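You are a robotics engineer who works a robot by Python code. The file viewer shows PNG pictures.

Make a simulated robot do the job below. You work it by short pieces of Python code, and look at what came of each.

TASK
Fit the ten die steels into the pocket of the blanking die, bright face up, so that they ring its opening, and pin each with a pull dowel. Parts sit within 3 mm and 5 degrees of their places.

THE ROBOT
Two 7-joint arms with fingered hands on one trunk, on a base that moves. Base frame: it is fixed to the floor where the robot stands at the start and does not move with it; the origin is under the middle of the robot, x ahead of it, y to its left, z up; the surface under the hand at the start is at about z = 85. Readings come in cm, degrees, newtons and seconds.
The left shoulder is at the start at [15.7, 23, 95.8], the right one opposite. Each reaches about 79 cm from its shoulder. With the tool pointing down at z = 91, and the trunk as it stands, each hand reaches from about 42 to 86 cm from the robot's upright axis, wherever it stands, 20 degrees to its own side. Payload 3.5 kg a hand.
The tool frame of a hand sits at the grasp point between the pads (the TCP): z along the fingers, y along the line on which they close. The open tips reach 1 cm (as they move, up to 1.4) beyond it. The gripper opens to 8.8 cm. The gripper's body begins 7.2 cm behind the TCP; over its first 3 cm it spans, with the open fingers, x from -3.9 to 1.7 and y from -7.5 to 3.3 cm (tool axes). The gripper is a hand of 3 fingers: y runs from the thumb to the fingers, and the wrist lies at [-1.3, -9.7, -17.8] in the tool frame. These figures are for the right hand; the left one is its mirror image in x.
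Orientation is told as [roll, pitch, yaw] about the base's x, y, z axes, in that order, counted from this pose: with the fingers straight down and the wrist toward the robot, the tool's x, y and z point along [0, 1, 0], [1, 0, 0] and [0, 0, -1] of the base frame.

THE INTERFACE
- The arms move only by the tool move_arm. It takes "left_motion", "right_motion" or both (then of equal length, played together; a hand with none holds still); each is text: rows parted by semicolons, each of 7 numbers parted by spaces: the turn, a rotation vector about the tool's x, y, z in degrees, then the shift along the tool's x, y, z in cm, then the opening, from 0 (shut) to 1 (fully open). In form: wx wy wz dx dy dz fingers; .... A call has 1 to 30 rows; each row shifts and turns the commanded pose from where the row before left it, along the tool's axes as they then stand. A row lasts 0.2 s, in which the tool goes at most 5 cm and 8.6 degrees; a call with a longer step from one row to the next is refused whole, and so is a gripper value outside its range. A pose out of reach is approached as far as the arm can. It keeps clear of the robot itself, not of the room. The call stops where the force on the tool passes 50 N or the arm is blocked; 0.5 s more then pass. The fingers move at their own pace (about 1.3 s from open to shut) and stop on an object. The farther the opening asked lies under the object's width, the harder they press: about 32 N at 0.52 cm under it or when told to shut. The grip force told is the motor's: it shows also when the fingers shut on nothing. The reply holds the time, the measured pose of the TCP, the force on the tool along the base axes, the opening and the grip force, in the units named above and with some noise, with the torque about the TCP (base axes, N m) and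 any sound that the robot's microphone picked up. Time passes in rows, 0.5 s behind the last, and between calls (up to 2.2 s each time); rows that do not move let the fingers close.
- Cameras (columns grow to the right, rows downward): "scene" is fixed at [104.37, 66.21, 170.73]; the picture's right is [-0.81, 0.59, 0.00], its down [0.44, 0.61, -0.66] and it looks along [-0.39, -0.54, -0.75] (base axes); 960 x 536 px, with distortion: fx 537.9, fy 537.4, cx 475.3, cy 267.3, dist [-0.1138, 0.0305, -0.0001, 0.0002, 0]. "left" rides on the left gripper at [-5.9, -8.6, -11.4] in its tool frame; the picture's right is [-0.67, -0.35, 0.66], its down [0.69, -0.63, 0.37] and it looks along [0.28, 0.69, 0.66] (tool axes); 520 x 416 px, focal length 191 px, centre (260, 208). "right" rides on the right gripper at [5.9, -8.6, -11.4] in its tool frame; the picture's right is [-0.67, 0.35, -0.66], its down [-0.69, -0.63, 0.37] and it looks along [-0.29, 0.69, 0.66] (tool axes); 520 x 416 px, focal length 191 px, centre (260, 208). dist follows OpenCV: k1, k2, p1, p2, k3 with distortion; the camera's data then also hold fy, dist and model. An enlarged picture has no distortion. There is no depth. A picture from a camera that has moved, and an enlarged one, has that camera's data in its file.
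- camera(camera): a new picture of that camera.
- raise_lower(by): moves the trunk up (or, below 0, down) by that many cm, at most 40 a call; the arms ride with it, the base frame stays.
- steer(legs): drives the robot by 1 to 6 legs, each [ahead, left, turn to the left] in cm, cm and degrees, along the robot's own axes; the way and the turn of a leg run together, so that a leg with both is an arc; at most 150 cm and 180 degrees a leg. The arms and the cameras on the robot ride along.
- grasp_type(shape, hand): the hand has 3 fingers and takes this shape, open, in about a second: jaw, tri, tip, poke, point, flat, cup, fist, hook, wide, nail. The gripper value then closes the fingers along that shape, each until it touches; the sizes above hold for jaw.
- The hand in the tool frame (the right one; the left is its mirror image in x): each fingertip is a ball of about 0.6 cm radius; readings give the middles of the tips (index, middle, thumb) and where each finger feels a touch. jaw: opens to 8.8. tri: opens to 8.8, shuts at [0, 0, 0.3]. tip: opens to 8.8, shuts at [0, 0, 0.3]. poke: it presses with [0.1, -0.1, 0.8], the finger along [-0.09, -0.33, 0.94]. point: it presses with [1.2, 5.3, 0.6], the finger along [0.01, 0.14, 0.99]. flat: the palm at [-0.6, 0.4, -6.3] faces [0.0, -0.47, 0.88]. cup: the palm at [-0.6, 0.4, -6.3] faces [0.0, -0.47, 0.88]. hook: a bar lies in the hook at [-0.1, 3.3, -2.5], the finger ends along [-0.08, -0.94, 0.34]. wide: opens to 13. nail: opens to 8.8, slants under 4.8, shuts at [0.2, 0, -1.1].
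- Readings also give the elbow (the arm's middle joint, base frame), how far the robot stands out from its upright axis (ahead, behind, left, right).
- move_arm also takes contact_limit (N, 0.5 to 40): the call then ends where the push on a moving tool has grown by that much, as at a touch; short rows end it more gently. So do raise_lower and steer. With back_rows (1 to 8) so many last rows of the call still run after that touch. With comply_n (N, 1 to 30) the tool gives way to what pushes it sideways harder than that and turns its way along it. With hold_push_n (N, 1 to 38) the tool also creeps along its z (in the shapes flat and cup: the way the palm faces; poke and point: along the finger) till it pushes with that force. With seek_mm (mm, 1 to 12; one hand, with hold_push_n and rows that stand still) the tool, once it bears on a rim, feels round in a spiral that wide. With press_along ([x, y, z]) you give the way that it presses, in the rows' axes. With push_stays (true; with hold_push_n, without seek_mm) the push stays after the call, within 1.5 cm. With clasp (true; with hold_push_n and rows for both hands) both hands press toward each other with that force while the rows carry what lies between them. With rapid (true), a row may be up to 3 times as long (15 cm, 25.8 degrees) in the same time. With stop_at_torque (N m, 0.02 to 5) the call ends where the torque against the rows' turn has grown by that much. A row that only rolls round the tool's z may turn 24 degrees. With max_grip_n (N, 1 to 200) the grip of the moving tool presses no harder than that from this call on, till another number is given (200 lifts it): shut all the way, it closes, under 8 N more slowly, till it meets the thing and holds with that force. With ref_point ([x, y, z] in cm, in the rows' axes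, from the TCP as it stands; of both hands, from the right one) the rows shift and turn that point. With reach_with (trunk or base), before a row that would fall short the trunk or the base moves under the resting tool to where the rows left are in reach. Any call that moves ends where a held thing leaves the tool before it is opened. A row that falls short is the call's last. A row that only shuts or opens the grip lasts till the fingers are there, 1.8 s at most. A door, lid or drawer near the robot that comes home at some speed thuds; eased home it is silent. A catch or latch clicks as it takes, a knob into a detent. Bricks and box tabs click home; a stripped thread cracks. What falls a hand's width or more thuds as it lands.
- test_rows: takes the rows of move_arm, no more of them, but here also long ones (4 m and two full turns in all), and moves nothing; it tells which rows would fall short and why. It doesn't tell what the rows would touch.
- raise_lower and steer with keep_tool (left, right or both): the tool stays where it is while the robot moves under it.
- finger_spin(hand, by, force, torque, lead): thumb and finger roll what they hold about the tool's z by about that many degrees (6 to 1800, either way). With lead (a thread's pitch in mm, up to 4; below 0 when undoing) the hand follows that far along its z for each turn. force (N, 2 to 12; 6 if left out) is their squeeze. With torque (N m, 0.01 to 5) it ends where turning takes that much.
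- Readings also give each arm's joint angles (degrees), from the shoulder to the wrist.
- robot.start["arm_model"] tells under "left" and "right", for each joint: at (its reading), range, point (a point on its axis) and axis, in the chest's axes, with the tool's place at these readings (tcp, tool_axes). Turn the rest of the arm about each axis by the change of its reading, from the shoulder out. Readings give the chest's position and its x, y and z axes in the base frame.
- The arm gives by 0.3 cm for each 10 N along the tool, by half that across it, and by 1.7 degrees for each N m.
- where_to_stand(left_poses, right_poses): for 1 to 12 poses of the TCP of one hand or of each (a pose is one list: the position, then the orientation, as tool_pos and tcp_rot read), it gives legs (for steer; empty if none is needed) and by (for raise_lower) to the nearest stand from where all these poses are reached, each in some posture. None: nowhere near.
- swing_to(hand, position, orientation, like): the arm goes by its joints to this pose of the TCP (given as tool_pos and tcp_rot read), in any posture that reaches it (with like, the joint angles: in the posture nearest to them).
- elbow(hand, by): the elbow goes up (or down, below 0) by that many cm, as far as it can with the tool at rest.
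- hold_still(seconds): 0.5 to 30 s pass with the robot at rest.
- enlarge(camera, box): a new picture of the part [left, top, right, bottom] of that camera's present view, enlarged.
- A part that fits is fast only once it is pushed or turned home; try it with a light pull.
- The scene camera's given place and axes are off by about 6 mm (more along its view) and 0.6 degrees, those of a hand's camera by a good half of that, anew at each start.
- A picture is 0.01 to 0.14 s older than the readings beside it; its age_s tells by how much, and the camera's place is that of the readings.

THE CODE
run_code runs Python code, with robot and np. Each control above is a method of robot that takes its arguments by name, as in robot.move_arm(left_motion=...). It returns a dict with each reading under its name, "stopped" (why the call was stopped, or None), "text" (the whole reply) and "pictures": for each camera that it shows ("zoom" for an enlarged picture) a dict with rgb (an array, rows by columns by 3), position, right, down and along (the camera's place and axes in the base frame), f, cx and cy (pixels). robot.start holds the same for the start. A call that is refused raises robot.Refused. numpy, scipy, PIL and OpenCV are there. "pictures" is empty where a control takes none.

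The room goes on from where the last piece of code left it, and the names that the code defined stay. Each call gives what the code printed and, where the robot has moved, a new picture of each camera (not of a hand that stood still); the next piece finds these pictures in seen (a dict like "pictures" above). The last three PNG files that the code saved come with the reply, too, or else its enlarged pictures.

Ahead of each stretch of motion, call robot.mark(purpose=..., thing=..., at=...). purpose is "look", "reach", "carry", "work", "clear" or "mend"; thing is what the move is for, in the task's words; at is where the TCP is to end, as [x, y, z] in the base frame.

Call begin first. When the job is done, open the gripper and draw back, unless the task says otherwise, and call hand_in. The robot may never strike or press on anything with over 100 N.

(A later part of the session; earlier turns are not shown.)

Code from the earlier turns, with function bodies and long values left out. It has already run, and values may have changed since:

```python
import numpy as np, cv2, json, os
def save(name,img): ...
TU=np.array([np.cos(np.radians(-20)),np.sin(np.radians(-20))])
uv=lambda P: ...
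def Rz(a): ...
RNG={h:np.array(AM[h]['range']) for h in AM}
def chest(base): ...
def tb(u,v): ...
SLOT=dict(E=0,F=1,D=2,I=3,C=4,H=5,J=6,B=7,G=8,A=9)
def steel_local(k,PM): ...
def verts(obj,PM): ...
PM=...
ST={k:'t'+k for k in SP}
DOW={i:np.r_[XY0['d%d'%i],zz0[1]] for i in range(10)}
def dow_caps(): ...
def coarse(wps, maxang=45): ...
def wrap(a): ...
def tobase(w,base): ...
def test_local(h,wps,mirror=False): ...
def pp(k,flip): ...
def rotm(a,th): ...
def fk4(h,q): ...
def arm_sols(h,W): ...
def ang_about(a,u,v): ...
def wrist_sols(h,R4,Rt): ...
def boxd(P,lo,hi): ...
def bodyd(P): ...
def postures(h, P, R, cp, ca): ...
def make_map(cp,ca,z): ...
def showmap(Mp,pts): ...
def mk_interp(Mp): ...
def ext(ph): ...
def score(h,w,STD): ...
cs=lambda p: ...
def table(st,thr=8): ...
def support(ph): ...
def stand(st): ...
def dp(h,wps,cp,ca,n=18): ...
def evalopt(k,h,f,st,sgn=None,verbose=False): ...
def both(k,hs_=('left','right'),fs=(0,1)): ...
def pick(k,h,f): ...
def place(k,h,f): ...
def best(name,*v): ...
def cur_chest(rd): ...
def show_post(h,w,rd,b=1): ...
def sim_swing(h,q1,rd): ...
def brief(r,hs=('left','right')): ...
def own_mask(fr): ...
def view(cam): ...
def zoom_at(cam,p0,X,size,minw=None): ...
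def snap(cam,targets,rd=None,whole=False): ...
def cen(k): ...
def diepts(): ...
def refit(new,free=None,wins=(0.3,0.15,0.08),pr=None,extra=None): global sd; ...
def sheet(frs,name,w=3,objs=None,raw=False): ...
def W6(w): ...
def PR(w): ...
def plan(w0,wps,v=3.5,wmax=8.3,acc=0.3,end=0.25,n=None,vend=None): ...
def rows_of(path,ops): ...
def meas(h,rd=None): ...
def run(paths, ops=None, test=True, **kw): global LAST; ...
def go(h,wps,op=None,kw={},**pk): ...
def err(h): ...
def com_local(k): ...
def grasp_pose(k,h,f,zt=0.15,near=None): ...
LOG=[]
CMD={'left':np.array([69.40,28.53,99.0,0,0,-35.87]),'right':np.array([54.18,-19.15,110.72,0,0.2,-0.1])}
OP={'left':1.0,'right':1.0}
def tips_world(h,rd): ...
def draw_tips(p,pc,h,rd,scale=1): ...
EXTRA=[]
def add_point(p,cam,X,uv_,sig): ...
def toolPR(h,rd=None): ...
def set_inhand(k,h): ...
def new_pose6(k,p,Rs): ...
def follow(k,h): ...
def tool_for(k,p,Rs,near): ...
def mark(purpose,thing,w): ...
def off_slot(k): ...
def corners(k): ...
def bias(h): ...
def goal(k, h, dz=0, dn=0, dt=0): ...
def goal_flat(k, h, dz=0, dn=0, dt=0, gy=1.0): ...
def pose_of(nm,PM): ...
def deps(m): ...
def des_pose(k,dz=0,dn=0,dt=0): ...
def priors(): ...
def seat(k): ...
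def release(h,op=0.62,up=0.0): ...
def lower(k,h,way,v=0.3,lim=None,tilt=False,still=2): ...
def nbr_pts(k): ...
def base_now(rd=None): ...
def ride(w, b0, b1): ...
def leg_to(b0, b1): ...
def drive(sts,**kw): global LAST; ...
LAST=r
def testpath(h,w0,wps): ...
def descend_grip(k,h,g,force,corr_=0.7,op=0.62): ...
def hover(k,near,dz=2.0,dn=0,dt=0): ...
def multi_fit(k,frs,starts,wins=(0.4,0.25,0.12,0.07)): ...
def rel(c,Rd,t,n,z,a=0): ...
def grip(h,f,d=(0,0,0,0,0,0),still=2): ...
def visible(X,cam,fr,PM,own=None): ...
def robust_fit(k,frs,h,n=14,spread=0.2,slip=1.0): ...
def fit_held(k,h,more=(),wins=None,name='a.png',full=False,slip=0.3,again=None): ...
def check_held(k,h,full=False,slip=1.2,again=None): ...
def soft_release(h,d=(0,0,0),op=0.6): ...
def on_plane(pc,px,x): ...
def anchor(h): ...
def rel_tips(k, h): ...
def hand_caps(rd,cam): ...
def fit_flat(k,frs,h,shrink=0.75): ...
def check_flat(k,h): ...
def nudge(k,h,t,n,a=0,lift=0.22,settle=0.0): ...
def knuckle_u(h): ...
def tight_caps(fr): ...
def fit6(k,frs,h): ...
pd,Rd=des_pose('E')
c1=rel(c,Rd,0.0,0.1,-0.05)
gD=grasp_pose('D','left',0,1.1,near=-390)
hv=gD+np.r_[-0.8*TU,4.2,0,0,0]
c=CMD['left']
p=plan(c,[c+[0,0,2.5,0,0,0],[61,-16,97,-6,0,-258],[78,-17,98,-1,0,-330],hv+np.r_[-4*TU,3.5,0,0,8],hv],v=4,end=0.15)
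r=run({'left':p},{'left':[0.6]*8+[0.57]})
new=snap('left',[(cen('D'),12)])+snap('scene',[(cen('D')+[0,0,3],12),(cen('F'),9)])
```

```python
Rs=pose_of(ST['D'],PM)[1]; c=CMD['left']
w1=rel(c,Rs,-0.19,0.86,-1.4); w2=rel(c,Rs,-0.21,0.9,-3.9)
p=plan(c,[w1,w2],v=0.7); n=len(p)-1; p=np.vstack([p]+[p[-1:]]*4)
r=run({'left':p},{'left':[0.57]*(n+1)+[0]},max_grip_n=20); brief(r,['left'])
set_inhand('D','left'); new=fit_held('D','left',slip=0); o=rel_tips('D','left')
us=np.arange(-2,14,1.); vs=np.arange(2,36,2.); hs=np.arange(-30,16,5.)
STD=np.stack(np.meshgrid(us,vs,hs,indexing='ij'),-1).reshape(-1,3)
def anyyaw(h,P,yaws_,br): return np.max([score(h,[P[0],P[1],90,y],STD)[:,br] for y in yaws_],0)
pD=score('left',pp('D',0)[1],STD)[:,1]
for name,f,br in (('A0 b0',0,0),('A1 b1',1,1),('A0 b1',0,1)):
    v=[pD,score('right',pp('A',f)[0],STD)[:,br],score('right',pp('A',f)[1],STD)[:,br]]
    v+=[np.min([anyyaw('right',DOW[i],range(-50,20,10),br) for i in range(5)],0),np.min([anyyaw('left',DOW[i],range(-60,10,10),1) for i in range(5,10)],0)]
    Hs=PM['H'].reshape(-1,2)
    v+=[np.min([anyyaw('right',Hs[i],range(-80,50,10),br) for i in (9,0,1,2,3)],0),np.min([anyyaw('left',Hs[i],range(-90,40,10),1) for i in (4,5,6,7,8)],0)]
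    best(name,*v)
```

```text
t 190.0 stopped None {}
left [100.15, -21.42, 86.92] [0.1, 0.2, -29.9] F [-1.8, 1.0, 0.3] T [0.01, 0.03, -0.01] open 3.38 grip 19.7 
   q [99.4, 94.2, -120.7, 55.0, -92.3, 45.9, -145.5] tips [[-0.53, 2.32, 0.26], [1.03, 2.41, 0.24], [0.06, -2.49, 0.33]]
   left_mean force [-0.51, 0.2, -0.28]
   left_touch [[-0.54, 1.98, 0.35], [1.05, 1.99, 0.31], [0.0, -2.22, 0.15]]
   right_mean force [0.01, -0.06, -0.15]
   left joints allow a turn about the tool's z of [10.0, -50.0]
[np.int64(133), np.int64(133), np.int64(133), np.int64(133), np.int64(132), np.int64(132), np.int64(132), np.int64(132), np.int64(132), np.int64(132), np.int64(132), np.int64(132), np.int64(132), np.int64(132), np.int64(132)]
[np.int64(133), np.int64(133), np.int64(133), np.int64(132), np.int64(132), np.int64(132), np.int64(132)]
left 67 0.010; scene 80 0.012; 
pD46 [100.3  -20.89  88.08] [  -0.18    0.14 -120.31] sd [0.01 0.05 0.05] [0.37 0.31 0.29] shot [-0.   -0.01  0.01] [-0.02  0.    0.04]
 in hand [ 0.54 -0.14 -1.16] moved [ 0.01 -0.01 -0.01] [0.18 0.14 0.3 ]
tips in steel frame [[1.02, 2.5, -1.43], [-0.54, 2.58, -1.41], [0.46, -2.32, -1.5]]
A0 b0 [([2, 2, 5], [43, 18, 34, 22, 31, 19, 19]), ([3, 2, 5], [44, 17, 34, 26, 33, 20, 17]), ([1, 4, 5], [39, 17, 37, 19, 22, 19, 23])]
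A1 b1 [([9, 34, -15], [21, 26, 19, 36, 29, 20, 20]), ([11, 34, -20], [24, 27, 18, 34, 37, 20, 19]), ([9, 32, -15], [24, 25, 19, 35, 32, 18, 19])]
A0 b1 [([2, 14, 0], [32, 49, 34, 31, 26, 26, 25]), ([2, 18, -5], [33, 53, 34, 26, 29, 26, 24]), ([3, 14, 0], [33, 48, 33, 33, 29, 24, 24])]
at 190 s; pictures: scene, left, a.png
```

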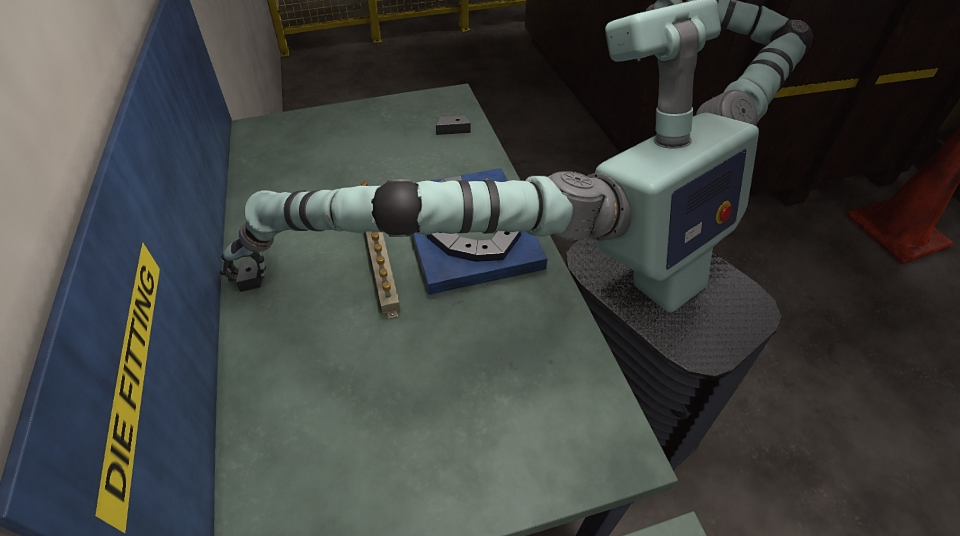

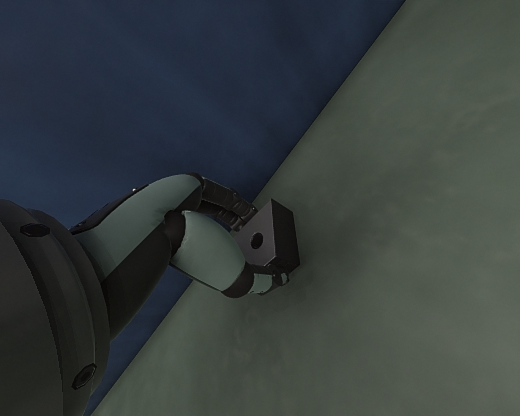

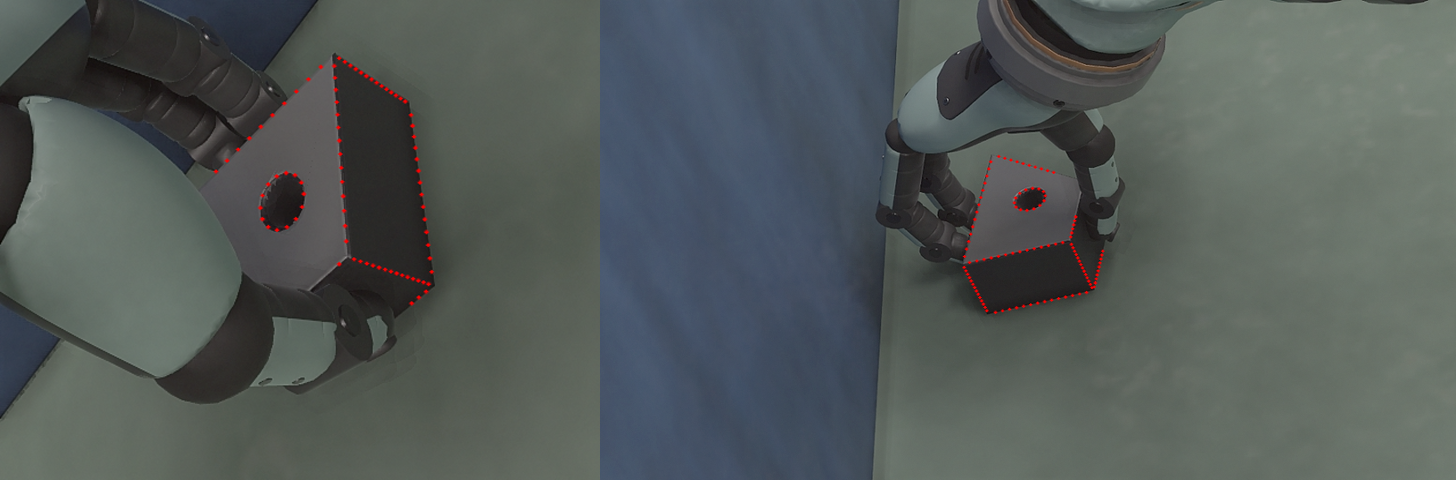

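```python
import inspect
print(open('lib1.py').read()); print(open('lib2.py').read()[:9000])
p=view('scene'); save('a.png',p['rgb'])
```

```text
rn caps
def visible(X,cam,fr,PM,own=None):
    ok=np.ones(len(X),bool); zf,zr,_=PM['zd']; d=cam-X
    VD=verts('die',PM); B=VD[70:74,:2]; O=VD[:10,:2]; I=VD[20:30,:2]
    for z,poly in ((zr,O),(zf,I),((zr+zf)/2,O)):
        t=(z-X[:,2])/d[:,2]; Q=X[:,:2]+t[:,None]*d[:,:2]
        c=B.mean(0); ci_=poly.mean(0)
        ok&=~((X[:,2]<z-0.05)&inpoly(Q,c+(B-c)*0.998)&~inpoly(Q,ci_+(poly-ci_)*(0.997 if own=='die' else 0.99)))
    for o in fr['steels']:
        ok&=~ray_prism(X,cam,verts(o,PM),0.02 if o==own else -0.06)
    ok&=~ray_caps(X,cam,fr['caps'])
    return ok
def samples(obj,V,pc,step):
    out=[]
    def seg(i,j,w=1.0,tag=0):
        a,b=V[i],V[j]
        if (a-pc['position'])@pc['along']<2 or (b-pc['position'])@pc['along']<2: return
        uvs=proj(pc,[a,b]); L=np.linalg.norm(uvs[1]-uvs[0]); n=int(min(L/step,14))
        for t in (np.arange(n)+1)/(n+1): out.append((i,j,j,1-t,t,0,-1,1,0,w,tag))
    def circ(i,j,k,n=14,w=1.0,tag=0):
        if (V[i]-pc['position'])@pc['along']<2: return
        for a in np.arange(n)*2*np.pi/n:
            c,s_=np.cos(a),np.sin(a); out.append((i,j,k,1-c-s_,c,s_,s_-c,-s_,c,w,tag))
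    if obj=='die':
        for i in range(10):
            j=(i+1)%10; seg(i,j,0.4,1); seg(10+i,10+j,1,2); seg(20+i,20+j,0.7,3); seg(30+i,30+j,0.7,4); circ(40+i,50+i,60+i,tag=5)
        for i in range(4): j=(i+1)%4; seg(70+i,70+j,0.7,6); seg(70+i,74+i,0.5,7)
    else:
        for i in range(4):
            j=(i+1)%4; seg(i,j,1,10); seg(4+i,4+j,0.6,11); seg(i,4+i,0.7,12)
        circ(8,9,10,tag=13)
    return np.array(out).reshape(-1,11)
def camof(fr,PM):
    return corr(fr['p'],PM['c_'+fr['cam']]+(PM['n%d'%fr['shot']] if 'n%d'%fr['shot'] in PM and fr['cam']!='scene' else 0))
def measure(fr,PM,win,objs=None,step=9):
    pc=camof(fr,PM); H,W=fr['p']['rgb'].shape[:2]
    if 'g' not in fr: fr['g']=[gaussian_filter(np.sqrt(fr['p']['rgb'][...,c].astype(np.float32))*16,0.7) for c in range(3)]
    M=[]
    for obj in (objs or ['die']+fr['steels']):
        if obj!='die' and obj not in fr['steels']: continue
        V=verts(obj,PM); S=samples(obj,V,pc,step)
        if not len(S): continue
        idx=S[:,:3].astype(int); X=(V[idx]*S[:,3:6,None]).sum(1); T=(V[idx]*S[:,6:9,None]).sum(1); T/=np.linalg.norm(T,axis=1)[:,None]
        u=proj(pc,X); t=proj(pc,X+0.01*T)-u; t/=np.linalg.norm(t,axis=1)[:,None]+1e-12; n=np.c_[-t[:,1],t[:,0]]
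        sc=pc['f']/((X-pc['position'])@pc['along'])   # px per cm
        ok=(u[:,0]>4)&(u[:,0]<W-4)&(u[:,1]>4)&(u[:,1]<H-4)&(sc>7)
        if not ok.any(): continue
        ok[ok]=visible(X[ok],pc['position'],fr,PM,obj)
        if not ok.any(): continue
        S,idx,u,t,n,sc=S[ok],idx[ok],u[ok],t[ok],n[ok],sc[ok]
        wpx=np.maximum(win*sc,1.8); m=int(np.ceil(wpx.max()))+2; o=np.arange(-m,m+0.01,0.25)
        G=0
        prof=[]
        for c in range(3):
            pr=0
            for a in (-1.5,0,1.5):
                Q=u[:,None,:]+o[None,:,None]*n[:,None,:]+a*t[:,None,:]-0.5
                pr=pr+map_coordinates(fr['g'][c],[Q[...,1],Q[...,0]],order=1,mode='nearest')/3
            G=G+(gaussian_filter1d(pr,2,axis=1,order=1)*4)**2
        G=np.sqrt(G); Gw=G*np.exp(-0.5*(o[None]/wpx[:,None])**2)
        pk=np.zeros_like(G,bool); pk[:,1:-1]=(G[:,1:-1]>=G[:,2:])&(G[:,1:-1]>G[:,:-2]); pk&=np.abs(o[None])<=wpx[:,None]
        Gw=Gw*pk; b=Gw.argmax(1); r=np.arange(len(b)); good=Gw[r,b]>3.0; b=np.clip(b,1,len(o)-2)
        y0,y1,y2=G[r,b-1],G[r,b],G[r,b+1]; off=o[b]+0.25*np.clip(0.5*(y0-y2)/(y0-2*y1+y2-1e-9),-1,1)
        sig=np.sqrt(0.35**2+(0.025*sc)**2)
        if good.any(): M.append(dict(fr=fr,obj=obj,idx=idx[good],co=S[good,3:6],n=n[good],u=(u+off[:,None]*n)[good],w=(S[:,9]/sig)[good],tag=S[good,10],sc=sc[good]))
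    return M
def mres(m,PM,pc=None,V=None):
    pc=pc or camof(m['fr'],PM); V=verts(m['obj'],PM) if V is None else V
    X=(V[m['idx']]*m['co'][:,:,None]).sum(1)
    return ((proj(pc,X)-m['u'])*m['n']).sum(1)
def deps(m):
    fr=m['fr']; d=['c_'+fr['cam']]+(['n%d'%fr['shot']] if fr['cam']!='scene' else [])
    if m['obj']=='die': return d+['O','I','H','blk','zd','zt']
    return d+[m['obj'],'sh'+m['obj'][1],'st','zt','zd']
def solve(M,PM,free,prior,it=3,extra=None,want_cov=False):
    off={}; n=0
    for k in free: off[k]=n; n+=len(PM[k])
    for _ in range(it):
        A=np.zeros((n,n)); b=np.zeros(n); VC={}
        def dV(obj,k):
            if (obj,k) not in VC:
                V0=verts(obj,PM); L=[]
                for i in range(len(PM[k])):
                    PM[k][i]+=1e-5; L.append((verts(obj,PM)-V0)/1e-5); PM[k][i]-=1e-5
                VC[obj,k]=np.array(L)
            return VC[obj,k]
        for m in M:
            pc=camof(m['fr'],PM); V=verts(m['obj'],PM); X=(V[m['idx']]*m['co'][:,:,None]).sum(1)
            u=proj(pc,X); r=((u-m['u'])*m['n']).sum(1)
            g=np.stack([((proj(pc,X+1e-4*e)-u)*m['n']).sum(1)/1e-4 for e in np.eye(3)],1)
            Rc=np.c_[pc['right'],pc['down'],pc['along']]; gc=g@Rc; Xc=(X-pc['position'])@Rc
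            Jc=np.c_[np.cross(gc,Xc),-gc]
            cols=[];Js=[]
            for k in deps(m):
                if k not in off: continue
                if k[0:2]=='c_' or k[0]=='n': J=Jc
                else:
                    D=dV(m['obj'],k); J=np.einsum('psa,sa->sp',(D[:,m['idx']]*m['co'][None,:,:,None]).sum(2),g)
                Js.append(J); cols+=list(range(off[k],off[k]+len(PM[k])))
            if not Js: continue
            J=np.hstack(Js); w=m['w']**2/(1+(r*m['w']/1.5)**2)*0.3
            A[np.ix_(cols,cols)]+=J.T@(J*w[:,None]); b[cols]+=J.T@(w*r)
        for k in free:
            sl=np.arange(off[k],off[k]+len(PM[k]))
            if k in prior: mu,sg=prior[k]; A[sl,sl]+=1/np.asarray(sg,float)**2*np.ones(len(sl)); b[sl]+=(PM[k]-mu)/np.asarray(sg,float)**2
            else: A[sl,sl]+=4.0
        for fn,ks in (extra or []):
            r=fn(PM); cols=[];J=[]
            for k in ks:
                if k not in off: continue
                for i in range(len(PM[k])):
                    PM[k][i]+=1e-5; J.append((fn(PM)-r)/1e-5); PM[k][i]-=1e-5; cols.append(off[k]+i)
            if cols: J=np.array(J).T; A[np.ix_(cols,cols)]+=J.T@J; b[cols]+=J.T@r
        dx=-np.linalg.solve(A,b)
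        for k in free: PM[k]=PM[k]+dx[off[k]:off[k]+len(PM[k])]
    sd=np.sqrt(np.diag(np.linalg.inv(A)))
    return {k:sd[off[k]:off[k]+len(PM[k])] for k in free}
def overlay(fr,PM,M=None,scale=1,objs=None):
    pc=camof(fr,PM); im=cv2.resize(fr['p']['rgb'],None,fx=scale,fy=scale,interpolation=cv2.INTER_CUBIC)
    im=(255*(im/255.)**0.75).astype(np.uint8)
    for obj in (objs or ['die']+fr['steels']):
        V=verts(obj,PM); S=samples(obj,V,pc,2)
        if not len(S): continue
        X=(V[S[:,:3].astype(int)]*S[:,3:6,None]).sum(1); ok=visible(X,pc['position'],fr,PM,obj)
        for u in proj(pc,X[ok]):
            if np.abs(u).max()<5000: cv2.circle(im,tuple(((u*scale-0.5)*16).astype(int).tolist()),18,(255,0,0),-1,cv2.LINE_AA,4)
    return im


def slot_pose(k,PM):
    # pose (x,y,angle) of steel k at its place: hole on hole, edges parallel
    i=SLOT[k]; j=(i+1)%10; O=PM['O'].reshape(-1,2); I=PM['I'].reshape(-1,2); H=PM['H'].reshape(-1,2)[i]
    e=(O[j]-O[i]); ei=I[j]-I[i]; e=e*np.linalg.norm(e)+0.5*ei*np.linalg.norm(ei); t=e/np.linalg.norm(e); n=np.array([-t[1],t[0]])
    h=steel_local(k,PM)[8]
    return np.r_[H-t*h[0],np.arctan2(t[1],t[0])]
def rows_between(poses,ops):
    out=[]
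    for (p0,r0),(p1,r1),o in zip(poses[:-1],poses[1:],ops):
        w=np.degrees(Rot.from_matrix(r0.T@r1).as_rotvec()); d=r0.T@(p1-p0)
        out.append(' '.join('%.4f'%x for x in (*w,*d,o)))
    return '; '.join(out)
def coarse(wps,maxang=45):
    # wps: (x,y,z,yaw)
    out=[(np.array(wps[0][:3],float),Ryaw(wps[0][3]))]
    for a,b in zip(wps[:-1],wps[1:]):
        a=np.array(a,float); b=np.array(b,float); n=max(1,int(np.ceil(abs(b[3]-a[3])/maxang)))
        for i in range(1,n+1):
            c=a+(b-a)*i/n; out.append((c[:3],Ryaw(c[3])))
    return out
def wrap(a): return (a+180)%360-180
at 190 s; pictures: a.png
```

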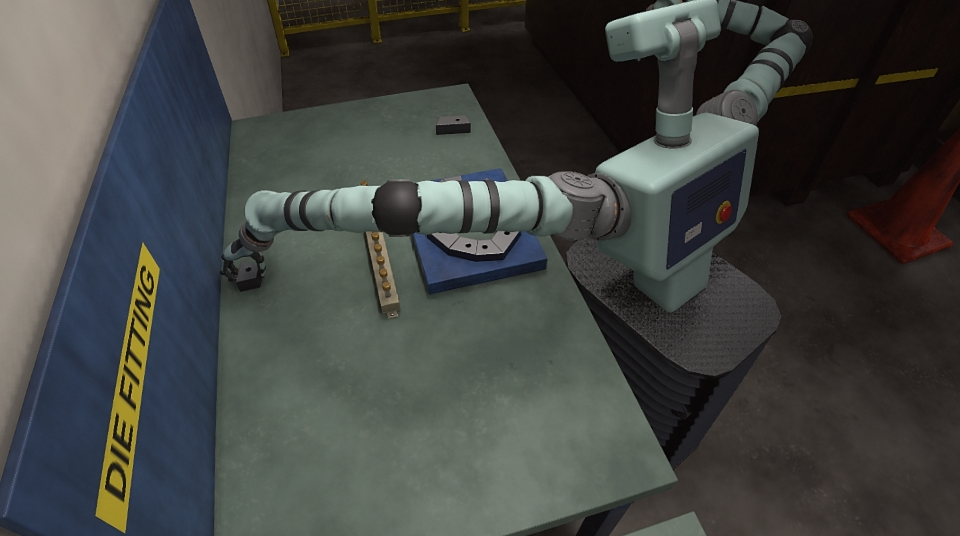

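```python
np.set_printoptions(precision=2,suppress=True,linewidth=160)
print(CMD,OP)
print('H',PM['H'].reshape(-1,2)); print('uvH',uv(PM['H'].reshape(-1,2)))
for k in 'DA': print(k,PM['sh'+k],steel_local(k,PM)[[0,1,2,3,8]],com_local(k), pp(k,0),pp(k,1))
print(DOW)
im=np.full((900,1100,3),255,np.uint8)
def px(P): P=np.atleast_2d(P); U=uv(P[:,:2]); return np.c_[550-(U[:,1]-5)*20, 880-(U[:,0]-35)*20].astype(np.int32)
VD=verts('die',PM)
for s in (slice(0,10),slice(20,30),slice(70,74)): cv2.polylines(im,[px(VD[s])],True,(0,0,255),1)
for k in SLOT:
    p,R=des_pose(k); V=steel_local(k,PM)@R.T+p
    cv2.polylines(im,[px(V[:4])],True,(200,0,0),1); cv2.putText(im,k+str(SLOT[k]),tuple(px(V[8])[0].tolist()),0,0.6,(0,0,0),1)
    V=verts(ST[k],PM); cv2.polylines(im,[px(V[:4])],True,(0,160,0),1)
for k,v in DOW.items(): cv2.circle(im,tuple(px(v)[0].tolist()),15,(200,140,0),1); cv2.putText(im,str(k),tuple(px(v)[0].tolist()),0,0.5,(0,0,0),1)
save('a.png',im)
```

```text
{'left': array([ 100.25,  -21.22,   87.3 ,    0.  ,    0.  , -389.99]), 'right': array([-11.91, -22.68, 103.  ,  -0.  ,   0.  , 270.9 ])} {'left': 0, 'right': 0.6}
H [[ 53.79 -17.01]
 [ 50.34 -17.45]
 [ 46.41 -14.82]
 [ 45.21 -11.41]
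 [ 47.72  -0.6 ]
 [ 50.74   3.17]
 [ 57.06   3.76]
 [ 59.65   1.39]
 [ 62.02  -5.48]
 [ 60.96  -9.92]]
uvH [[56.36  2.41]
 [53.27  0.82]
 [48.68  1.95]
 [46.39  4.74]
 [45.05 15.75]
 [46.59 20.33]
 [52.33 23.05]
 [55.57 21.71]
 [60.16 16.06]
 [60.67 11.53]]
D [6.   0.84 4.11 3.31 0.02] [[-2.47  2.03  0.  ]
 [ 3.53  2.03  0.  ]
 [ 1.63 -2.03  0.  ]
 [-1.63 -2.03  0.  ]
 [ 0.83  0.02  0.  ]] [0.29 0.2 ] ([np.float64(100.30274094186038), np.float64(-20.90799058743685), 87.8, np.float64(-30.0083768071961)], [np.float64(47.02542314708827), np.float64(-15.387758111878151), 90, np.float64(-132.96273720304737)]) ([np.float64(100.30274094186038), np.float64(-20.90799058743685), 87.8, np.float64(149.9916231928039)], [np.float64(47.02542314708827), np.float64(-15.387758111878151), 90, np.float64(47.03726279695263)])
A [ 9.65  1.3   8.12  3.43 -0.03] [[-4.71  2.03  0.  ]
 [ 4.94  2.03  0.  ]
 [ 3.41 -2.03  0.  ]
 [-3.41 -2.03  0.  ]
 [-1.28 -0.03  0.  ]] [0.06 0.12] ([np.float64(33.74932087216953), np.float64(-42.63873440368432), 87.8, np.float64(60.389935911248244)], [np.float64(60.37586321392763), np.float64(-11.057018310316106), 90, np.float64(-27.040636228420993)]) ([np.float64(33.74932087216953), np.float64(-42.63873440368432), 87.8, np.float64(-119.61006408875176)], [np.float64(60.37586321392763), np.float64(-11.057018310316106), 90, np.float64(152.95936377157898)])
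{0: array([ 68.17, -29.17,  90.37]), 1: array([ 69.4 , -25.76,  90.37]), 2: array([ 70.64, -22.38,  90.37]), 3: array([ 71.88, -18.99,  90.37]), 4: array([ 73.11, -15.55,  90.37]), 5: array([ 74.36, -12.16,  90.37]), 6: array([75.57, -8.84, 90.37]), 7: array([76.82, -5.37, 90.37]), 8: array([78.08, -1.97, 90.37]), 9: array([79.3 ,  1.42, 90.37])}
at 190 s; pictures: a.png
```

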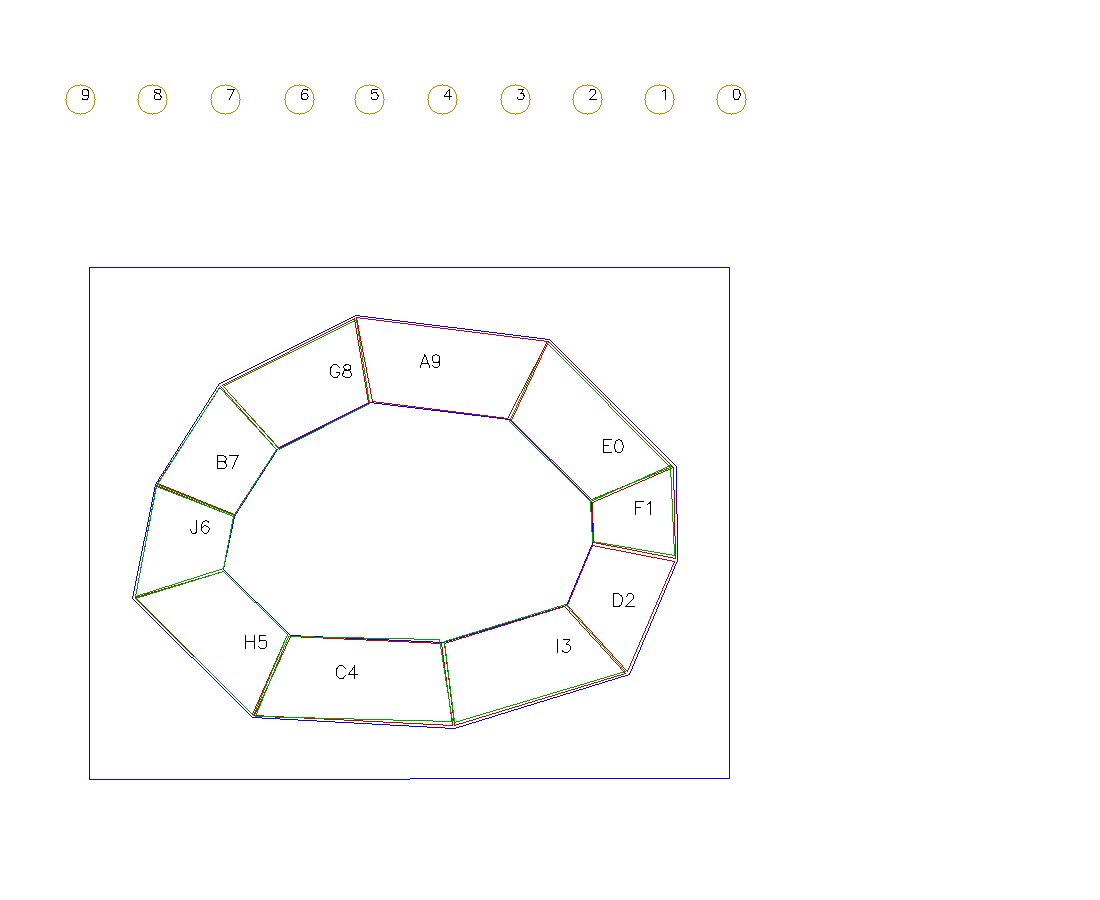

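```python
b0=base_now(); print(b0,uv(b0))
def arc(b0,leg,n=10):
    out=[]
    for s in np.linspace(0,1,n+1):
        th=np.radians(leg[2])*s+1e-9; V=np.array([[np.sin(th),-(1-np.cos(th))],[1-np.cos(th),np.sin(th)]])/th
        d=V@(np.array(leg[:2])*s); out.append(np.r_[b0[:2]+(Rz(b0[2])@np.r_[d,0])[:2],b0[2]+np.degrees(th)])
    return np.array(out)
for st in [(9,34,-15),(8,32,-15),(8,30,-12)]:
    leg=leg_to(b0,np.array(stand(st))); A_=arc(b0,leg); print(st,np.round(leg,1),[round(35.75-uv(b)[0,0]-support(b[2]+20),1) for b in A_])
# right-hand scores for all dowels and holes from candidate stands
Hh=PM['H'].reshape(-1,2)
for st in [(9,34,-15),(8,32,-15),(8,30,-12),(6,28,-10)]:
    S_=np.array([st],float); print(st)
    print(' placeD',score('left',[47,-15.4,90,-133],S_)[0].round(),'pickA',score('right',[33.7,-42.6,87,-119.6],S_)[0].round(),'placeA',score('right',[60.4,-11,90,153],S_)[0].round())
    for h in ('right','left'):
        for yaw in (-20,-60,-110,-160,160):
            print(' ',h,yaw,'dow',[int(score(h,[*DOW[i][:2],91,yaw],S_)[0][1]) for i in range(10)],'holes',[int(score(h,[*Hh[i],91,yaw],S_)[0][1]) for i in range(10)])
```

```text
[ 25.26  28.33 -89.  ] [[14.05 35.26]]
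(9, 34, -15) [-3.  -4.5 54. ] [np.float64(2.2), np.float64(2.0), np.float64(1.9), np.float64(1.9), np.float64(1.8), np.float64(1.9), np.float64(2.1), np.float64(2.5), np.float64(3.1), np.float64(3.9), np.float64(4.6)]
(8, 32, -15) [-2.4 -6.7 54. ] [np.float64(2.2), np.float64(2.1), np.float64(2.3), np.float64(2.4), np.float64(2.4), np.float64(2.6), np.float64(2.9), np.float64(3.4), np.float64(4.1), np.float64(4.9), np.float64(5.6)]
(8, 30, -12) [-1.2 -8.3 57. ] [np.float64(2.2), np.float64(2.2), np.float64(2.4), np.float64(2.5), np.float64(2.6), np.float64(2.8), np.float64(3.2), np.float64(3.7), np.float64(4.4), np.float64(5.2), np.float64(5.8)]
(9, 34, -15)
 placeD [21. 21.] pickA [26. 26.] placeA [10. 19.]
  right -20 dow [9, 12, 16, 23, 27, 30, 30, 29, 26, 22] holes [24, 18, 8, 0, -3, 5, 19, 25, 32, 32]
  right -60 dow [40, 39, 37, 34, 31, 27, 23, 18, 12, 3] holes [25, 18, 8, 4, 7, 14, 24, 26, 31, 32]
  right -110 dow [-2, -3, -1, -7, -6, -10, -10, -10, -10, -10] holes [35, 32, 24, 19, 25, 25, 20, 21, 25, 29]
  right -160 dow [-10, -10, -10, -10, -10, -10, -10, -10, -10, -10] holes [32, 33, 36, 36, 34, 28, 19, 17, 17, 21]
  right 160 dow [-10, -10, -10, -10, -10, -10, -10, -10, -10, -10] holes [30, 34, 38, 42, 42, 38, 28, 25, 16, 15]
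  left -20 dow [-10, -10, -10, -7, 12, 23, 29, 33, 36, 37] holes [5, 2, 3, 5, 15, 20, 23, 27, 25, 20]
  left -60 dow [-10, -10, -10, 9, 13, 17, 21, 22, 23, 22] holes [19, 15, 15, 16, 21, 14, 17, 24, 34, 31]
  left -110 dow [-10, -10, -10, -9, -5, 9, 24, 34, 42, 46] holes [18, 14, 7, 10, 20, 16, 15, 21, 28, 27]
  left -160 dow [-10, -10, -10, -10, -9, -10, -10, -10, -10, -6] holes [-6, -6, 12, 21, 39, 40, 46, 46, 35, 17]
  left 160 dow [-10, -10, -10, -10, -9, -10, -10, -10, -10, -9] holes [-10, -10, -10, -2, 29, 37, 40, 36, 0, -10]
(8, 32, -15)
 placeD [25. 25.] pickA [23. 26.] placeA [1. 6.]
  right -20 dow [9, 11, 16, 22, 26, 28, 28, 26, 22, 17] holes [25, 19, 9, 2, 3, 9, 23, 28, 34, 34]
  right -60 dow [38, 37, 35, 32, 28, 24, 19, 10, 3, -5] holes [28, 20, 10, 6, 11, 18, 22, 24, 29, 32]
  right -110 dow [-9, -8, -7, -10, -9, -10, -10, -10, -10, -10] holes [36, 35, 27, 23, 27, 22, 17, 18, 21, 26]
  right -160 dow [-10, -10, -10, -10, -10, -10, -10, -10, -10, -10] holes [31, 33, 37, 37, 31, 25, 15, 12, 12, 16]
  right 160 dow [-10, -10, -10, -10, -10, -10, -10, -10, -10, -10] holes [29, 33, 39, 43, 41, 35, 25, 20, 4, 5]
  left -20 dow [-10, -10, -10, -1, 19, 26, 31, 35, 37, 37] holes [9, 6, 6, 7, 18, 19, 21, 27, 27, 23]
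  left -60 dow [-10, -10, -3, 8, 12, 16, 18, 19, 19, 18] holes [22, 18, 17, 19, 18, 12, 15, 22, 36, 33]
  left -110 dow [-10, -10, -10, -10, -5, 10, 25, 34, 41, 45] holes [19, 15, 7, 12, 19, 16, 15, 22, 30, 30]
  left -160 dow [-10, -10, -10, -10, -10, -10, -10, -10, -10, -8] holes [-2, 0, 17, 25, 41, 38, 46, 49, 37, 21]
  left 160 dow [-10, -10, -10, -10, -10, -10, -10, -10, -10, -10] holes [-10, -10, -9, 4, 33, 40, 43, 38, 3, -10]
(8, 30, -12)
 placeD [25. 25.] pickA [18. 25.] placeA [10. 21.]
  right -20 dow [12, 18, 24, 29, 32, 32, 31, 28, 24, 19] holes [22, 15, 6, -4, 0, 8, 22, 27, 33, 32]
  right -60 dow [39, 38, 37, 33, 30, 26, 21, 15, 5, -5] holes [25, 17, 8, 4, 10, 18, 21, 24, 29, 33]
  right -110 dow [0, 0, -5, -6, -8, -10, -9, -10, -10, -10] holes [37, 34, 24, 21, 26, 22, 17, 18, 23, 27]
  right -160 dow [-10, -10, -10, -10, -10, -10, -9, -10, -10, -10] holes [32, 33, 37, 37, 32, 25, 17, 14, 14, 20]
  right 160 dow [-10, -10, -10, -10, -10, -10, -9, -10, -10, -10] holes [32, 36, 41, 44, 42, 36, 27, 23, 12, 17]
  left -20 dow [-10, -10, -9, -1, 18, 25, 30, 34, 37, 37] holes [9, 6, 6, 7, 18, 18, 20, 26, 26, 22]
  left -60 dow [-10, -10, -9, 9, 10, 13, 15, 16, 15, 13] holes [21, 18, 17, 18, 17, 11, 15, 22, 36, 33]
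  left -110 dow [-10, -10, -9, -9, -7, 7, 21, 31, 37, 42] holes [20, 15, 9, 8, 18, 14, 18, 25, 32, 31]
  left -160 dow [-10, -10, -9, -10, -10, -10, -9, -10, -9, -9] holes [-3, 0, 17, 24, 41, 39, 47, 47, 36, 21]
  left 160 dow [-10, -10, -9, -10, -10, -10, -9, -10, -9, -10] holes [-10, -10, -9, 6, 32, 39, 42, 37, 3, -10]
(6, 28, -10)
 placeD [25. 25.] pickA [15. 25.] placeA [0. 4.]
  right -20 dow [10, 17, 23, 28, 31, 31, 29, 26, 22, 15] holes [24, 17, 7, 1, 5, 12, 25, 29, 35, 34]
  right -60 dow [39, 38, 35, 32, 28, 24, 17, 6, -7, -9] holes [28, 20, 11, 7, 14, 22, 21, 23, 29, 33]
  right -110 dow [-10, -7, -9, -10, -10, -10, -10, -10, -10, -10] holes [37, 36, 28, 24, 26, 21, 16, 17, 21, 26]
  right -160 dow [-10, -10, -10, -10, -10, -10, -10, -10, -10, -10] holes [31, 32, 37, 38, 31, 24, 14, 10, 7, 15]
  right 160 dow [-10, -10, -10, -10, -10, -10, -10, -10, -10, -10] holes [30, 35, 41, 44, 41, 35, 24, 19, 1, 0]
  left -20 dow [-10, -10, -10, -5, 15, 25, 30, 34, 38, 38] holes [10, 7, 7, 9, 20, 18, 21, 28, 27, 24]
  left -60 dow [-10, -10, -10, 3, 5, 5, 7, 7, 5, 4] holes [23, 20, 19, 21, 18, 12, 17, 25, 38, 34]
  left -110 dow [-10, -10, -10, -10, -10, -6, 2, 13, 24, 30] holes [24, 19, 10, 8, 15, 16, 25, 31, 38, 34]
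  left -160 dow [-10, -10, -10, -10, -10, -10, -10, -10, -10, -10] holes [-6, -3, 16, 24, 43, 42, 49, 46, 32, 5]
  left 160 dow [-10, -10, -10, -10, -10, -10, -10, -10, -10, -10] holes [-10, -10, -10, 4, 32, 39, 40, 35, -9, -10]
at 190 s; pictures: none, as the robot has not moved
```

```python
ST2=(8,30,-12)
leg=leg_to(b0,np.array(stand(ST2))); A_=arc(b0,leg,6)
cp,ca=cur_chest(LAST)
hv=tool_for('D',*des_pose('D',3.2,0.6),-133); print(hv)
for P1,y1 in [((64,8),-230),((60,6),-200),((56,5),-180),((52,4),-170)]:
    xy=tb(*P1)
    o=dp('left',[[100.2,-21.3,87,-390],[97,-20,95,-385],[*xy,96,y1]],cp,ca)
    print(P1,y1,'first',[round(x[0]) for x in o],o[1][1].round(),o[1][2].round())
    print('   drive',[int(score('left',[*xy,96,y1],np.array([[*uv(b)[0],b[2]+20]]))[0][1]) for b in A_])
    cp2,ca2=chest(stand(ST2)); o=dp('left',[[*xy,96,y1],[hv[0],hv[1],93,hv[5]],[hv[0],hv[1],89,hv[5]]],cp2,ca2); print('   last',[round(x[0]) for x in o],o[1][1].round(),o[1][2].round())
```

```text
[  46.13  -15.56   92.32   -0.04    0.02 -132.56]
(64, 8) -230 first [-99, 19] [  99.   93. -121.   53.  -91.   45. -146.] [ 131.   87. -127.   90.  -75.  119.   13.]
   drive [47, 43, 38, 23, -9, -9, -10]
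   last [-99, -99] [ 120.   -7. -139.    2.  -98.  180.  -71.] [112.  16. -85.  72. -76.  56. 134.]
(60, 6) -200 first [-99, 18] [  99.   93. -121.   53.  -91.   45. -146.] [ 134.   93. -127.   99.  -58.   93.   54.]
   drive [43, 53, 58, 42, 16, -9, -10]
   last [-99, -99] [ 119.   -7. -121.    2.  -88.  169.  -26.] [112.  16. -85.  72. -76.  56. 134.]
(56, 5) -180 first [-99, 18] [  99.   93. -121.   53.  -91.   45. -146.] [ 138.   98. -127.  112.  -56.   73.   86.]
   drive [32, 40, 51, 52, 40, 20, -8]
   last [-99, -99] [ 123.   -6. -139.    9.  -31.  132.   23.] [112.  16. -85.  72. -76.  56. 134.]
(52, 4) -170 first [-99, 19] [  99.   93. -121.   53.  -91.   45. -146.] [ 140.   98. -127.  120.  -58.   59.  108.]
   drive [24, 32, 42, 51, 42, 30, 11]
   last [11, 11] [ 109.    3.  -55.   38. -106.  116.   64.] [  96.   11.  -61.   72. -110.   77.  133.]
at 190 s; pictures: none, as the robot has not moved
```

```python
print(RNG['left'])
o=dp('left',[[100.2,-21.3,87,-390],[97,-20,95,-385],[hv[0],hv[1],96,hv[5]],[hv[0],hv[1],89,hv[5]]],cp,ca); print([round(x[0]) for x in o],o[1][1].round(),o[1][2].round())
show_post('left',[hv[0],hv[1],90,hv[5]],LAST)
print(LAST['text'])
```

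```text
[[ -66.  170.]
 [ -23.  147.]
 [-147.  147.]
 [   2.  144.]
 [-164.  164.]
 [-164.  164.]
 [-172.  172.]]
[-99, -3] [  99.   93. -121.   53.  -91.   45. -146.] [  42.   74.  -19.  133. -129.   83.  175.]
0 [ 138.   90. -133.  134.   87.  -32.   38.] mg 10 cl 14.0 elbow [ 74.   7. 121.]
1 [ 138.   90. -133.  134. -109.   32. -158.] mg 10 cl 14.0 elbow [ 74.   7. 121.]
0 [ 128.   93. -121.  135.   88.  -36.   38.] mg 9 cl 14.4 elbow [ 75.   7. 119.]
1 [ 128.   93. -121.  135. -110.   36. -161.] mg 9 cl 14.4 elbow [ 75.   7. 119.]
0 [ 117.   94. -109.  135.   90.  -40.   38.] mg 9 cl 14.7 elbow [ 75.   7. 118.]
1 [ 117.   94. -109.  135. -111.   40. -163.] mg 9 cl 14.7 elbow [ 75.   7. 118.]
0 [107.  95. -97. 135.  91. -44.  38.] mg 9 cl 15.0 elbow [ 76.   7. 116.]
1 [ 107.   95.  -97.  135. -111.   44. -165.] mg 7 cl 15.0 elbow [ 76.   7. 116.]
0 [ 97.  95. -85. 135.  93. -47.  38.] mg 9 cl 15.2 elbow [ 76.   7. 115.]
1 [  97.   95.  -85.  135. -112.   47. -166.] mg 6 cl 15.2 elbow [ 76.   7. 115.]
0 [ 86.  94. -73. 135.  94. -51.  39.] mg 9 cl 15.4 elbow [ 76.   7. 113.]
0 [ 76.  93. -61. 135.  95. -55.  39.] mg 9 cl 15.6 elbow [ 77.   7. 112.]
0 [ 66.  91. -49. 134.  96. -60.  39.] mg 10 cl 15.8 elbow [ 77.   7. 110.]
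0 [ 56.  87. -37. 134.  98. -66.  40.] mg 10 cl 15.9 elbow [ 77.   7. 107.]
0 [ 48.  80. -25. 133.  99. -76.  42.] mg 11 cl 15.8 elbow [ 77.   7. 103.]
0 [ 41.  68. -13. 133. 102. -92.  44.] mg 11 cl 15.2 elbow [75.  6. 97.]
0 [  38.   48.   -1.  133.  107. -119.   50.] mg 11 cl 13.2 elbow [70.  5. 89.]
1 [  38.   48.   -1.  133. -154.  119.  149.] mg 10 cl 13.2 elbow [70.  5. 89.]
time: 190.0
left_tool_pos: [100.15, -21.42, 86.92]
left_tcp_rot: [0.1, 0.2, -29.9]
left_ft_force: [-1.8, 1.0, 0.3]
left_mean force: [-0.51, 0.2, -0.28]
left_wrist_torque: [0.01, 0.03, -0.01]
left_opening: 3.38
left_grip_force: 19.7
left_shape: jaw
left_fingertips: [[-0.53, 2.32, 0.26], [1.03, 2.41, 0.24], [0.06, -2.49, 0.33]]
left_touch: [[-0.54, 1.98, 0.35], [1.05, 1.99, 0.31], [0.0, -2.22, 0.15]]
left_joint angles: [99.4, 94.2, -120.7, 55.0, -92.3, 45.9, -145.5]
left_elbow: [76.51, 7.63, 113.62]
right_tool_pos: [-11.9, -22.8, 102.97]
right_tcp_rot: [0.0, 0.2, -89.1]
right_ft_force: [0.2, -0.8, -0.4]
right_mean force: [0.01, -0.06, -0.15]
right_wrist_torque: [-0.02, -0.01, -0.03]
right_opening: 5.28
right_grip_force: 0.0
right_shape: jaw
right_fingertips: [[0.48, 3.29, 0.3], [-0.95, 3.22, 0.34], [0.03, -3.4, 0.27]]
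right_joint angles: [143.3, 108.2, -115.9, 115.0, -111.1, 74.6, -165.8]
right_elbow: [-26.1, 12.6, 117.88]
left joints allow a turn about the tool's z of: [10.0, -50.0]
trunk travel left (down, up): [-15.0, 30.5]
robot x, y, heading: [25.26, 28.33, -89.0]
stands out: [56.3, 26.3, 79.6, 58.7]
chest position: [25.36, 23.51, 106.76]
chest axes: [[0.0143, -0.9695, -0.2448], [0.9999, 0.0148, -0.0005], [0.0041, -0.2448, 0.9696]]
at 190 s; pictures: none, as the robot has not moved
```

```python
for y1 in (-172,-165):
    xy=tb(49,2)
    o=dp('left',[[100.2,-21.3,87,-390],[97,-20,95,-385],[*xy,95,y1]],cp,ca); print([round(x[0]) for x in o],o[1][2].round())
    print('   drive',[int(score('left',[*xy,95,y1],np.array([[*uv(b)[0],b[2]+20]]))[0][1]) for b in A_])
c=CMD['left']; h='left'
w1=np.r_[c[:2]-0.6*TU,c[2]+2.5,0,0,c[5]]; w2=np.r_[c[:2]-5*TU,94.5,0,0,c[5]+8]; w3=np.r_[tb(76,9),97,0,0,c[5]+100]; w4=np.r_[tb(49,2),95,0,0,-168]
p=plan(c,[w1,w2,w3,w4],v=2.0,wmax=4.8,acc=0.2,end=0.2); print(len(p)); print(np.c_[uv(p[:,:2]),p[:,2],p[:,5]][::4])
testpath('left',c,[w1,w2,w3,w4])
```

```text
[-99, 19] [ 139.   90. -127.  120.  -53.   52.  110.]
   drive [23, 32, 43, 49, 39, 26, 9]
[-99, 19] [ 139.   92. -127.  123.  -58.   48.  122.]
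   drive [21, 30, 40, 49, 41, 29, 13]
55
[[ 101.46   14.35   87.3  -389.99]
 [ 100.25   14.38   91.   -389.35]
 [  94.39   13.96   95.1  -375.73]
 [  89.91   12.85   95.96 -356.85]
 [  85.95   11.76   96.47 -337.96]
 [  82.11   10.67   96.79 -319.08]
 [  78.21    9.59   96.97 -300.19]
 [  74.07    8.5    96.99 -281.31]
 [  69.89    7.41   96.91 -262.42]
 [  65.7     6.32   96.74 -243.54]
 [  61.52    5.24   96.47 -224.65]
 [  57.35    4.16   96.1  -205.77]
 [  53.17    3.08   95.61 -186.88]
 [  49.63    2.16   95.1  -170.83]]
33 2 every row is in reach
at 190 s; pictures: scene
```

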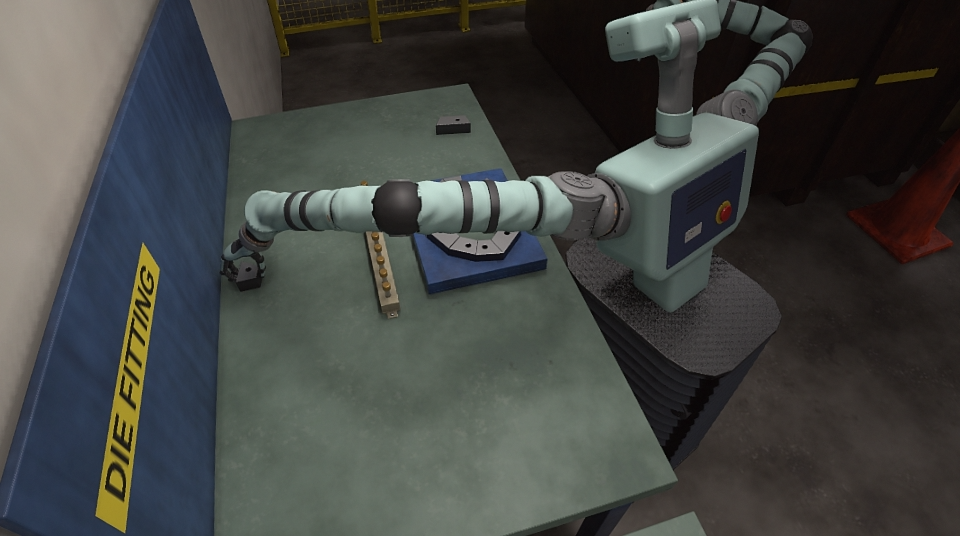

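```python
w4=np.r_[tb(49,2),95,0,0,-165]
mark('carry','die steel',hv-[0,0,3.2,0,0,0])
r=go('left',[w1,w2,w3,w4],v=2.0,wmax=4.8,acc=0.2,end=0.2); brief(r,['left']); err('left')
```

```text
t 202.1 stopped None {}
left [46.74, -14.99, 95.24] [-0.5, -0.6, -165.4] F [0.4, -0.4, -3.1] T [0.01, 0.01, 0.0] open 3.19 grip 20.3 
   q [97.8, 96.1, -76.7, 124.1, -71.3, 60.6, 128.9] tips [[-0.52, 2.35, 0.32], [0.86, 2.32, 0.35], [-0.03, -2.53, 0.29]]
   left_touch [[-0.49, 2.01, 0.33], [0.89, 2.01, 0.32], [0.05, -2.24, 0.32]]
   left joints allow a turn about the tool's z of [320.0, -20.0]
left meas-cmd [ 0.01 -0.11  0.24 -0.5  -0.6  -0.4 ]
at 202 s; pictures: scene, left
```

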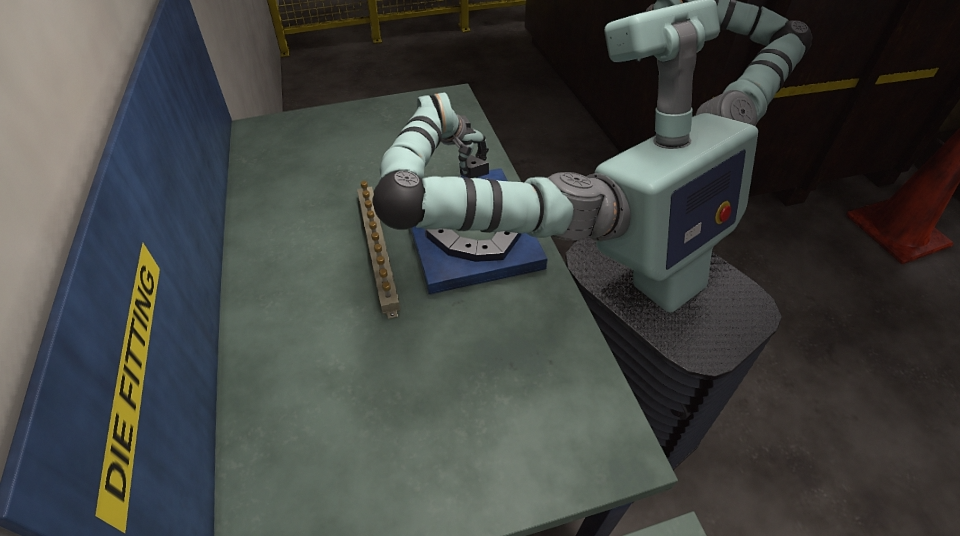

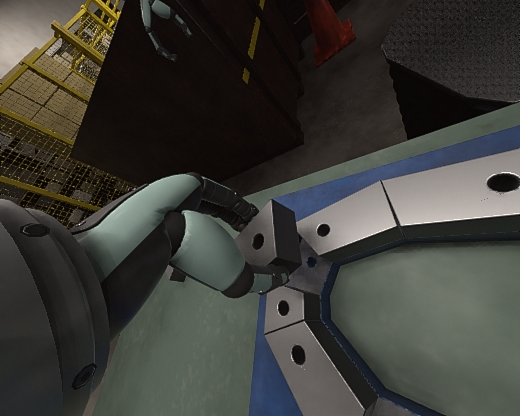

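```python
mark('carry','die steel',hv-[0,0,3.2,0,0,0])
cL=CMD['left'].copy(); bb=base_now(); leg=leg_to(bb,np.array(stand(ST2)))
r=robot.steer(legs=[leg],keep_tool='left'); LAST=r; LOG.append(r['text']); b1=base_now()
CMD['right']=ride(CMD['right'],bb,b1)
print(r['text']); err('left'); err('right'); print(uv(b1),b1[2]+20)
```

```text
time: 210.4
left_tool_pos: [46.49, -15.16, 95.14]
left_tcp_rot: [-0.5, -0.5, -165.7]
left_ft_force: [0.1, 0.5, -4.7]
left_wrist_torque: [0.02, 0.0, -0.02]
left_opening: 3.23
left_grip_force: 19.6
left_shape: jaw
left_fingertips: [[-0.52, 2.35, 0.32], [0.86, 2.32, 0.35], [-0.03, -2.53, 0.29]]
left_touch: [[-0.46, 1.97, 0.27], [0.95, 1.94, 0.25], [-0.03, -2.2, 0.34]]
left_joint angles: [116.5, 9.3, -78.9, 49.9, -70.6, 92.2, 80.6]
left_elbow: [57.03, 15.01, 112.36]
right_tool_pos: [39.64, -33.81, 102.94]
right_tcp_rot: [0.0, 0.2, -32.8]
right_ft_force: [1.0, -0.1, -1.5]
right_wrist_torque: [0.02, 0.0, -0.01]
right_opening: 5.28
right_grip_force: 0.0
right_shape: jaw
right_fingertips: [[0.48, 3.29, 0.3], [-0.95, 3.22, 0.34], [0.03, -3.4, 0.27]]
right_joint angles: [143.4, 108.2, -115.8, 115.3, -111.4, 74.7, -165.6]
right_elbow: [2.42, -25.6, 117.65]
trunk travel left (down, up): [-15.1, 30.4]
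robot x, y, heading: [18.26, 25.14, -33.0]
stands out: [59.1, 26.4, 30.7, 59.0]
chest position: [21.97, 22.55, 106.83]
chest axes: [[0.8138, -0.5268, -0.2453], [0.5439, 0.8392, 0.002], [0.2048, -0.1351, 0.9694]]
left meas-cmd [-0.24 -0.28  0.14 -0.5  -0.5  -0.7 ]
right meas-cmd [-0.12  0.39 -0.06  0.    0.2   0.3 ]
[[ 8.56 29.87]] -13.0
at 210 s; pictures: scene, right, left
```

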